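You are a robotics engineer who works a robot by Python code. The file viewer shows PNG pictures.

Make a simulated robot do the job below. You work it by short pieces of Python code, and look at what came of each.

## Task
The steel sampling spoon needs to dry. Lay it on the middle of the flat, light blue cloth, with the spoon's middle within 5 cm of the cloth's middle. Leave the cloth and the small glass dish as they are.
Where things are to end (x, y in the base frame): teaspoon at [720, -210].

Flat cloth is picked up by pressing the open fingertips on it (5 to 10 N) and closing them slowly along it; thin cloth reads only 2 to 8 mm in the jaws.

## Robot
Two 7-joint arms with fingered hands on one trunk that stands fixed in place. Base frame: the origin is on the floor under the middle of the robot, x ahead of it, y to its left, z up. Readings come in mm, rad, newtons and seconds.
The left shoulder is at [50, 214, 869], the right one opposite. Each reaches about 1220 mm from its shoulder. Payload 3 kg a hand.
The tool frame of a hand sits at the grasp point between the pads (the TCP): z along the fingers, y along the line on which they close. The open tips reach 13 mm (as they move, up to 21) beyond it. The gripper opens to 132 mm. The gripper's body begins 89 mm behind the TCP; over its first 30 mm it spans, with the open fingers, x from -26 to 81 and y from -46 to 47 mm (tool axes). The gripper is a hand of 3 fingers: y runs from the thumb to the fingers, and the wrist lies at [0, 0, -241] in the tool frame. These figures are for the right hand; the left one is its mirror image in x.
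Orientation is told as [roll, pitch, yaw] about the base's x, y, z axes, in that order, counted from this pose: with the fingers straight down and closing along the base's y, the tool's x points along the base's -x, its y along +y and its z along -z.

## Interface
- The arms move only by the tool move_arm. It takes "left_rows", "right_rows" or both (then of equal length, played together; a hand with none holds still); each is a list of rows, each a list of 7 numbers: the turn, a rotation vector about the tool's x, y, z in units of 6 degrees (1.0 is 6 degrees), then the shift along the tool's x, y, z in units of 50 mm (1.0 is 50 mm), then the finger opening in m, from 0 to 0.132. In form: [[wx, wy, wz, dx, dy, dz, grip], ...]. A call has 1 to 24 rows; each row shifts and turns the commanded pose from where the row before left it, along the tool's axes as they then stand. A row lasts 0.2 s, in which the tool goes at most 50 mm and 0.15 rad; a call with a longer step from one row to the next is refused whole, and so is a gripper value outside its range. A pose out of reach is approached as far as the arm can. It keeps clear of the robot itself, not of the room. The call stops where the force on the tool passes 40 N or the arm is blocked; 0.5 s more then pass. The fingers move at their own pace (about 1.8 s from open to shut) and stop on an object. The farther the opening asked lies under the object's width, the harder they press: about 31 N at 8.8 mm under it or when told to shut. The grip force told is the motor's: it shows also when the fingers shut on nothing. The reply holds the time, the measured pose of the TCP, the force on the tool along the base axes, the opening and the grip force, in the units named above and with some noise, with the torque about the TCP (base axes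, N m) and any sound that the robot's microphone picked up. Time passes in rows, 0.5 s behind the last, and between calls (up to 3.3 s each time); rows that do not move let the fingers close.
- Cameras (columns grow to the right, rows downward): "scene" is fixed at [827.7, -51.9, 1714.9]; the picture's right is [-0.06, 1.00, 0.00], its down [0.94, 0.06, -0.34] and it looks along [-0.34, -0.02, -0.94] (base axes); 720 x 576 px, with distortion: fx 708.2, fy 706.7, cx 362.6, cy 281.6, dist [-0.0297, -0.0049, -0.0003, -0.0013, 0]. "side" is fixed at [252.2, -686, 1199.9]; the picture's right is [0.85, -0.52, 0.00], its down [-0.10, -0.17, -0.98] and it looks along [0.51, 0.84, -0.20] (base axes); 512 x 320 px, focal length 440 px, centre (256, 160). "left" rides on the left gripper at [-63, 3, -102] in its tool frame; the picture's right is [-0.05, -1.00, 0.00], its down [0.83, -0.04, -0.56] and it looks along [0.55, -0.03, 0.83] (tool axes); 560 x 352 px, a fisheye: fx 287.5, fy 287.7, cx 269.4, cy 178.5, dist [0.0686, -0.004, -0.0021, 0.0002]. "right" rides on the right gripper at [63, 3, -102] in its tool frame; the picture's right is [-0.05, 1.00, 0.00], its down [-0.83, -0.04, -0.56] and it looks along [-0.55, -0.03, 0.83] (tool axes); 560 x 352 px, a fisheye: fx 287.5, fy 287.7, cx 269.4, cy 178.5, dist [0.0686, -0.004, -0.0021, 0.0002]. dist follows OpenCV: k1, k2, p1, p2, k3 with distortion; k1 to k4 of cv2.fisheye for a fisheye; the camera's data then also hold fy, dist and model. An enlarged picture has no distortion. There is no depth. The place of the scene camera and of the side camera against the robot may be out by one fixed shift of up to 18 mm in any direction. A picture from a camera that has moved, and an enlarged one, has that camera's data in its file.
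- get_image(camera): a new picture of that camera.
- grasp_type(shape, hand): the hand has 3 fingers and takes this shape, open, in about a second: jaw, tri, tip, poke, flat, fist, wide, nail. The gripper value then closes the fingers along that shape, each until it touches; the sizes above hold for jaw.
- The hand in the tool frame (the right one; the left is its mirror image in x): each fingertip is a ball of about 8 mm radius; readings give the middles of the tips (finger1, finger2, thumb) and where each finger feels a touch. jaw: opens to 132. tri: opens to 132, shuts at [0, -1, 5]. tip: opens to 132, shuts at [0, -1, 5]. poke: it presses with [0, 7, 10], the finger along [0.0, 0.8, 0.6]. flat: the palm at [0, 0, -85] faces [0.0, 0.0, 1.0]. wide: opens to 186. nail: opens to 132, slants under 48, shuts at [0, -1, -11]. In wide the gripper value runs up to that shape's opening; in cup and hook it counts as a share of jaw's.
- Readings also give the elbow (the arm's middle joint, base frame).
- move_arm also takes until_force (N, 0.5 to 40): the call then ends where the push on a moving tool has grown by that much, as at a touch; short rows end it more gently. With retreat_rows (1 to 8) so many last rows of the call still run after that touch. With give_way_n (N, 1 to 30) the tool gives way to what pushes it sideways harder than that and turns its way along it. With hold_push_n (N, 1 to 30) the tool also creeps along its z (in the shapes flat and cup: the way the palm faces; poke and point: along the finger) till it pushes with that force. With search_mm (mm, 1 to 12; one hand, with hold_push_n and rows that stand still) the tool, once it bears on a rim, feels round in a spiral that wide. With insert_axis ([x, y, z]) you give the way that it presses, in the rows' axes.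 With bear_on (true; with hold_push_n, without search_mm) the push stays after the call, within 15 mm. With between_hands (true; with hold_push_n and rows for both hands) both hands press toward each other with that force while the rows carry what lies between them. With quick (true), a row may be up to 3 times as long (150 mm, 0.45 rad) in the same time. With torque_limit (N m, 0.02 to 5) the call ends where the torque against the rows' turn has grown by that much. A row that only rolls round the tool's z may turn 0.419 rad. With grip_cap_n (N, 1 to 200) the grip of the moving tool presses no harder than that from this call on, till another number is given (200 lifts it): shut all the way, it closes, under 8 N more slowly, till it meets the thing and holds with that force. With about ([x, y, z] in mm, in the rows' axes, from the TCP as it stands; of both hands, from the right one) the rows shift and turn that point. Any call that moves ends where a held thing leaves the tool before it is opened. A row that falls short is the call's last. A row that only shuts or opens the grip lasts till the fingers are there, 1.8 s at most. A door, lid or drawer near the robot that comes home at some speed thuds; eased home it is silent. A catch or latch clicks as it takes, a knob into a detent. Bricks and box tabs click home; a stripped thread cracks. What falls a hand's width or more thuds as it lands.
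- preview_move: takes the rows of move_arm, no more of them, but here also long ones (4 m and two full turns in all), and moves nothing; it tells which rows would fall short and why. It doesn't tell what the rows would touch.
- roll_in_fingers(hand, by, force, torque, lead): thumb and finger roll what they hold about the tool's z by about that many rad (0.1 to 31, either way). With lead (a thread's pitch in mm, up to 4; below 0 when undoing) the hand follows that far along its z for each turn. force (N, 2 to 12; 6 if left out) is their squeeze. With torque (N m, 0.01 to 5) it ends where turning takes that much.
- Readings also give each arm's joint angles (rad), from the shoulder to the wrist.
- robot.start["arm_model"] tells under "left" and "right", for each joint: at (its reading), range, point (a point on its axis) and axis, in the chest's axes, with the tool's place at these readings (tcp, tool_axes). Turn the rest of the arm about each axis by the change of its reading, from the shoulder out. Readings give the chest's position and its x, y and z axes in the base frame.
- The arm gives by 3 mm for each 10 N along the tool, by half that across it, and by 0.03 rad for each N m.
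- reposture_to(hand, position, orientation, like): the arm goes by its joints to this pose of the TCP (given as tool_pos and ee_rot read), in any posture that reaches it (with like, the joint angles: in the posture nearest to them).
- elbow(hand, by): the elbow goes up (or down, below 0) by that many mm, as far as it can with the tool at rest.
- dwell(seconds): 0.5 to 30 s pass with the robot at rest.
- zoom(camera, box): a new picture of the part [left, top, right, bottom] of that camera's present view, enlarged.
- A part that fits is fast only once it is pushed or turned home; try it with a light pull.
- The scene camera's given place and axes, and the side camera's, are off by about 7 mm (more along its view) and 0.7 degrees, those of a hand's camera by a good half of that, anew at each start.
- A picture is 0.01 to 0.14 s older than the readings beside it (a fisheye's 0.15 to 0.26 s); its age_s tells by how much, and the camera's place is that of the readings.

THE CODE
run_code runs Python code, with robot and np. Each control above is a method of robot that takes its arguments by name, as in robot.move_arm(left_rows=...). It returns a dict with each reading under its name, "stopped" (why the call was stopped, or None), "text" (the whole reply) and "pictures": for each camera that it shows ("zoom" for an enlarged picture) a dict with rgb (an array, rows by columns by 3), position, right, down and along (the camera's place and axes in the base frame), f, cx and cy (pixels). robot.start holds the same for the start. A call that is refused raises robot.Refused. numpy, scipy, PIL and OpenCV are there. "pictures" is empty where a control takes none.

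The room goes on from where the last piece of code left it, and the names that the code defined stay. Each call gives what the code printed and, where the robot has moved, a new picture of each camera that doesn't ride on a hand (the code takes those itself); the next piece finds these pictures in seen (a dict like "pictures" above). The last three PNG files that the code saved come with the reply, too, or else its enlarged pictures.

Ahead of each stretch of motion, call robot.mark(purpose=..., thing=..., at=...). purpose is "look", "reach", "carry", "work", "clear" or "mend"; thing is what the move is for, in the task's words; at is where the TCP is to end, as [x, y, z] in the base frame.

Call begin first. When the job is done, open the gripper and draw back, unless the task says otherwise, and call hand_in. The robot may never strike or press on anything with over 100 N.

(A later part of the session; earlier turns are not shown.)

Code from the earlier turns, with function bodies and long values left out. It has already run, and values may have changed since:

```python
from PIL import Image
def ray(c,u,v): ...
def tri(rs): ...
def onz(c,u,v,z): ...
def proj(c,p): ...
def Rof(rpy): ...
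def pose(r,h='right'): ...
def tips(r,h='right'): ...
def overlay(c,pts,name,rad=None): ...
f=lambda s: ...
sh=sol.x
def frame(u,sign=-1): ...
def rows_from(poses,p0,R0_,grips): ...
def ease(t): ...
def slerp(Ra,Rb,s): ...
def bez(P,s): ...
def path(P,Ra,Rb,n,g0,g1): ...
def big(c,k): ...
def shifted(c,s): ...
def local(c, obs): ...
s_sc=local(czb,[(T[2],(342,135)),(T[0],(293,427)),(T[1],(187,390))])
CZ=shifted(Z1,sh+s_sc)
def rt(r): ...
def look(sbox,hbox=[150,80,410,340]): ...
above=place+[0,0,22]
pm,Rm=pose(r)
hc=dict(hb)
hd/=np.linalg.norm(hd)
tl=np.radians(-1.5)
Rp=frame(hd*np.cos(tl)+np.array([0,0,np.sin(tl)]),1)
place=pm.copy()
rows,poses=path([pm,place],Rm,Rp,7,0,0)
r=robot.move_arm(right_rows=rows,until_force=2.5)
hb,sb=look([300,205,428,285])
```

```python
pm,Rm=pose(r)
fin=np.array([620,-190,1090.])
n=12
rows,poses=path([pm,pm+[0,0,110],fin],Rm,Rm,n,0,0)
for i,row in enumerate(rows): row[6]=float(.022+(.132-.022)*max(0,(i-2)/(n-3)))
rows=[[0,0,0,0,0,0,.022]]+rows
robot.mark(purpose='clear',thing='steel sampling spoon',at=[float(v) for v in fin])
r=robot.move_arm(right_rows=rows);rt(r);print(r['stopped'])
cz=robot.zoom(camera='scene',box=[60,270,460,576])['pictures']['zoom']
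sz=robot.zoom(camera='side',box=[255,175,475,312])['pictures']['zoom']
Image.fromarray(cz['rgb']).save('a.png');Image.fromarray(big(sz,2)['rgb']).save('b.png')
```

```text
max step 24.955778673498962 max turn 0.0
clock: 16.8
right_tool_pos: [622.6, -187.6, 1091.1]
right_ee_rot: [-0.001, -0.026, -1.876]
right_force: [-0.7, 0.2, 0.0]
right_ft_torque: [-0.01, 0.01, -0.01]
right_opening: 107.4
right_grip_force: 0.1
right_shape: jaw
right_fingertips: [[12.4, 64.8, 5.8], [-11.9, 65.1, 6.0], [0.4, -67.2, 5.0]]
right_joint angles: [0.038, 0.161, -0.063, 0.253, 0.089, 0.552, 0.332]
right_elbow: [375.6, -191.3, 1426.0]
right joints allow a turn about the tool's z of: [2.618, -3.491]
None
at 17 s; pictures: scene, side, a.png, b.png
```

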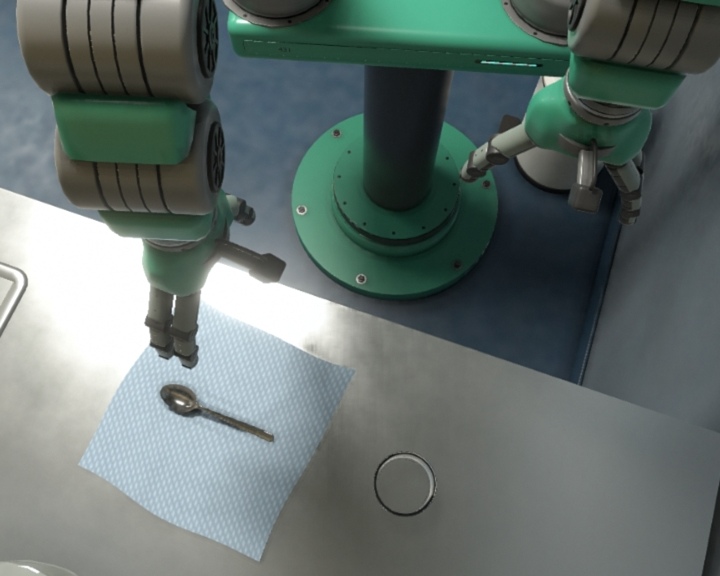

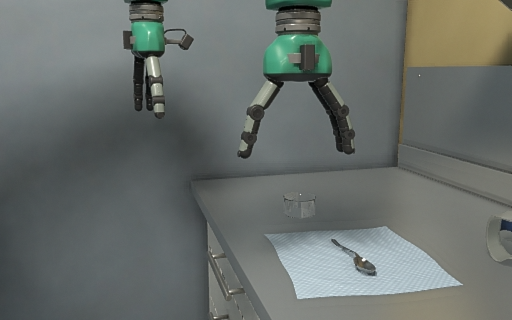

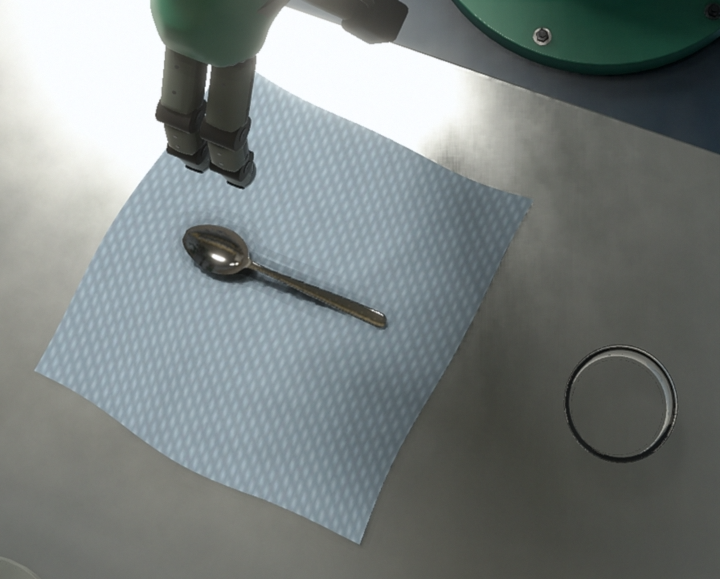

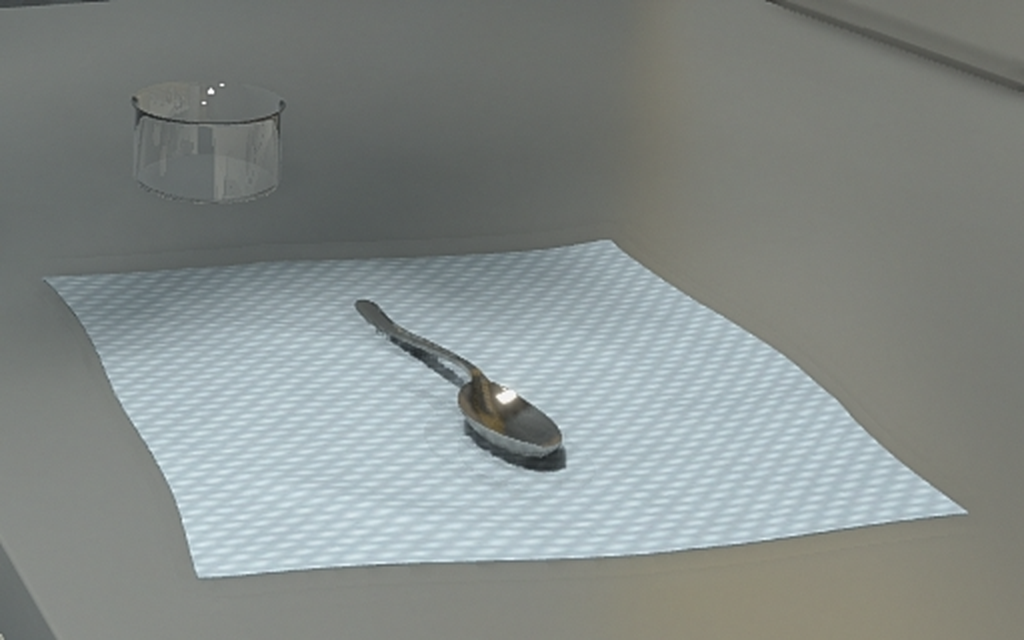

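```python
C=shifted(cz,sh+s_sc)
m=(onz(C,183,240,921)+onz(C,386,322,916))/2
print('spoon middle',m,'to goal',np.linalg.norm(m[:2]-[720,-210]),'to cloth middle',np.linalg.norm(m[:2]-[721.5,-201.8]))
print('corners',[onz(C,*uv,911.3) for uv in [(532,198),(361,545),(35,371)]])
print('dish now',onz(C,621,403,946.3),'before',onz(CZ,471,333,946.3))
```

```text
spoon middle [ 720.9 -204.2  918.5] to goal 5.872023574643984 to cloth middle 2.472081600221792
corners [array([657.2, -53.4, 911.3]), array([ 870.5, -139.9,  911.3]), array([ 784.4, -350.9,  911.3])]
dish now [782.8   7.4 946.3] before [783.1   7.1 946.3]
at 17 s; pictures: none, as the robot has not moved
```

Request:
hand_in()

```text
Handed in.
```

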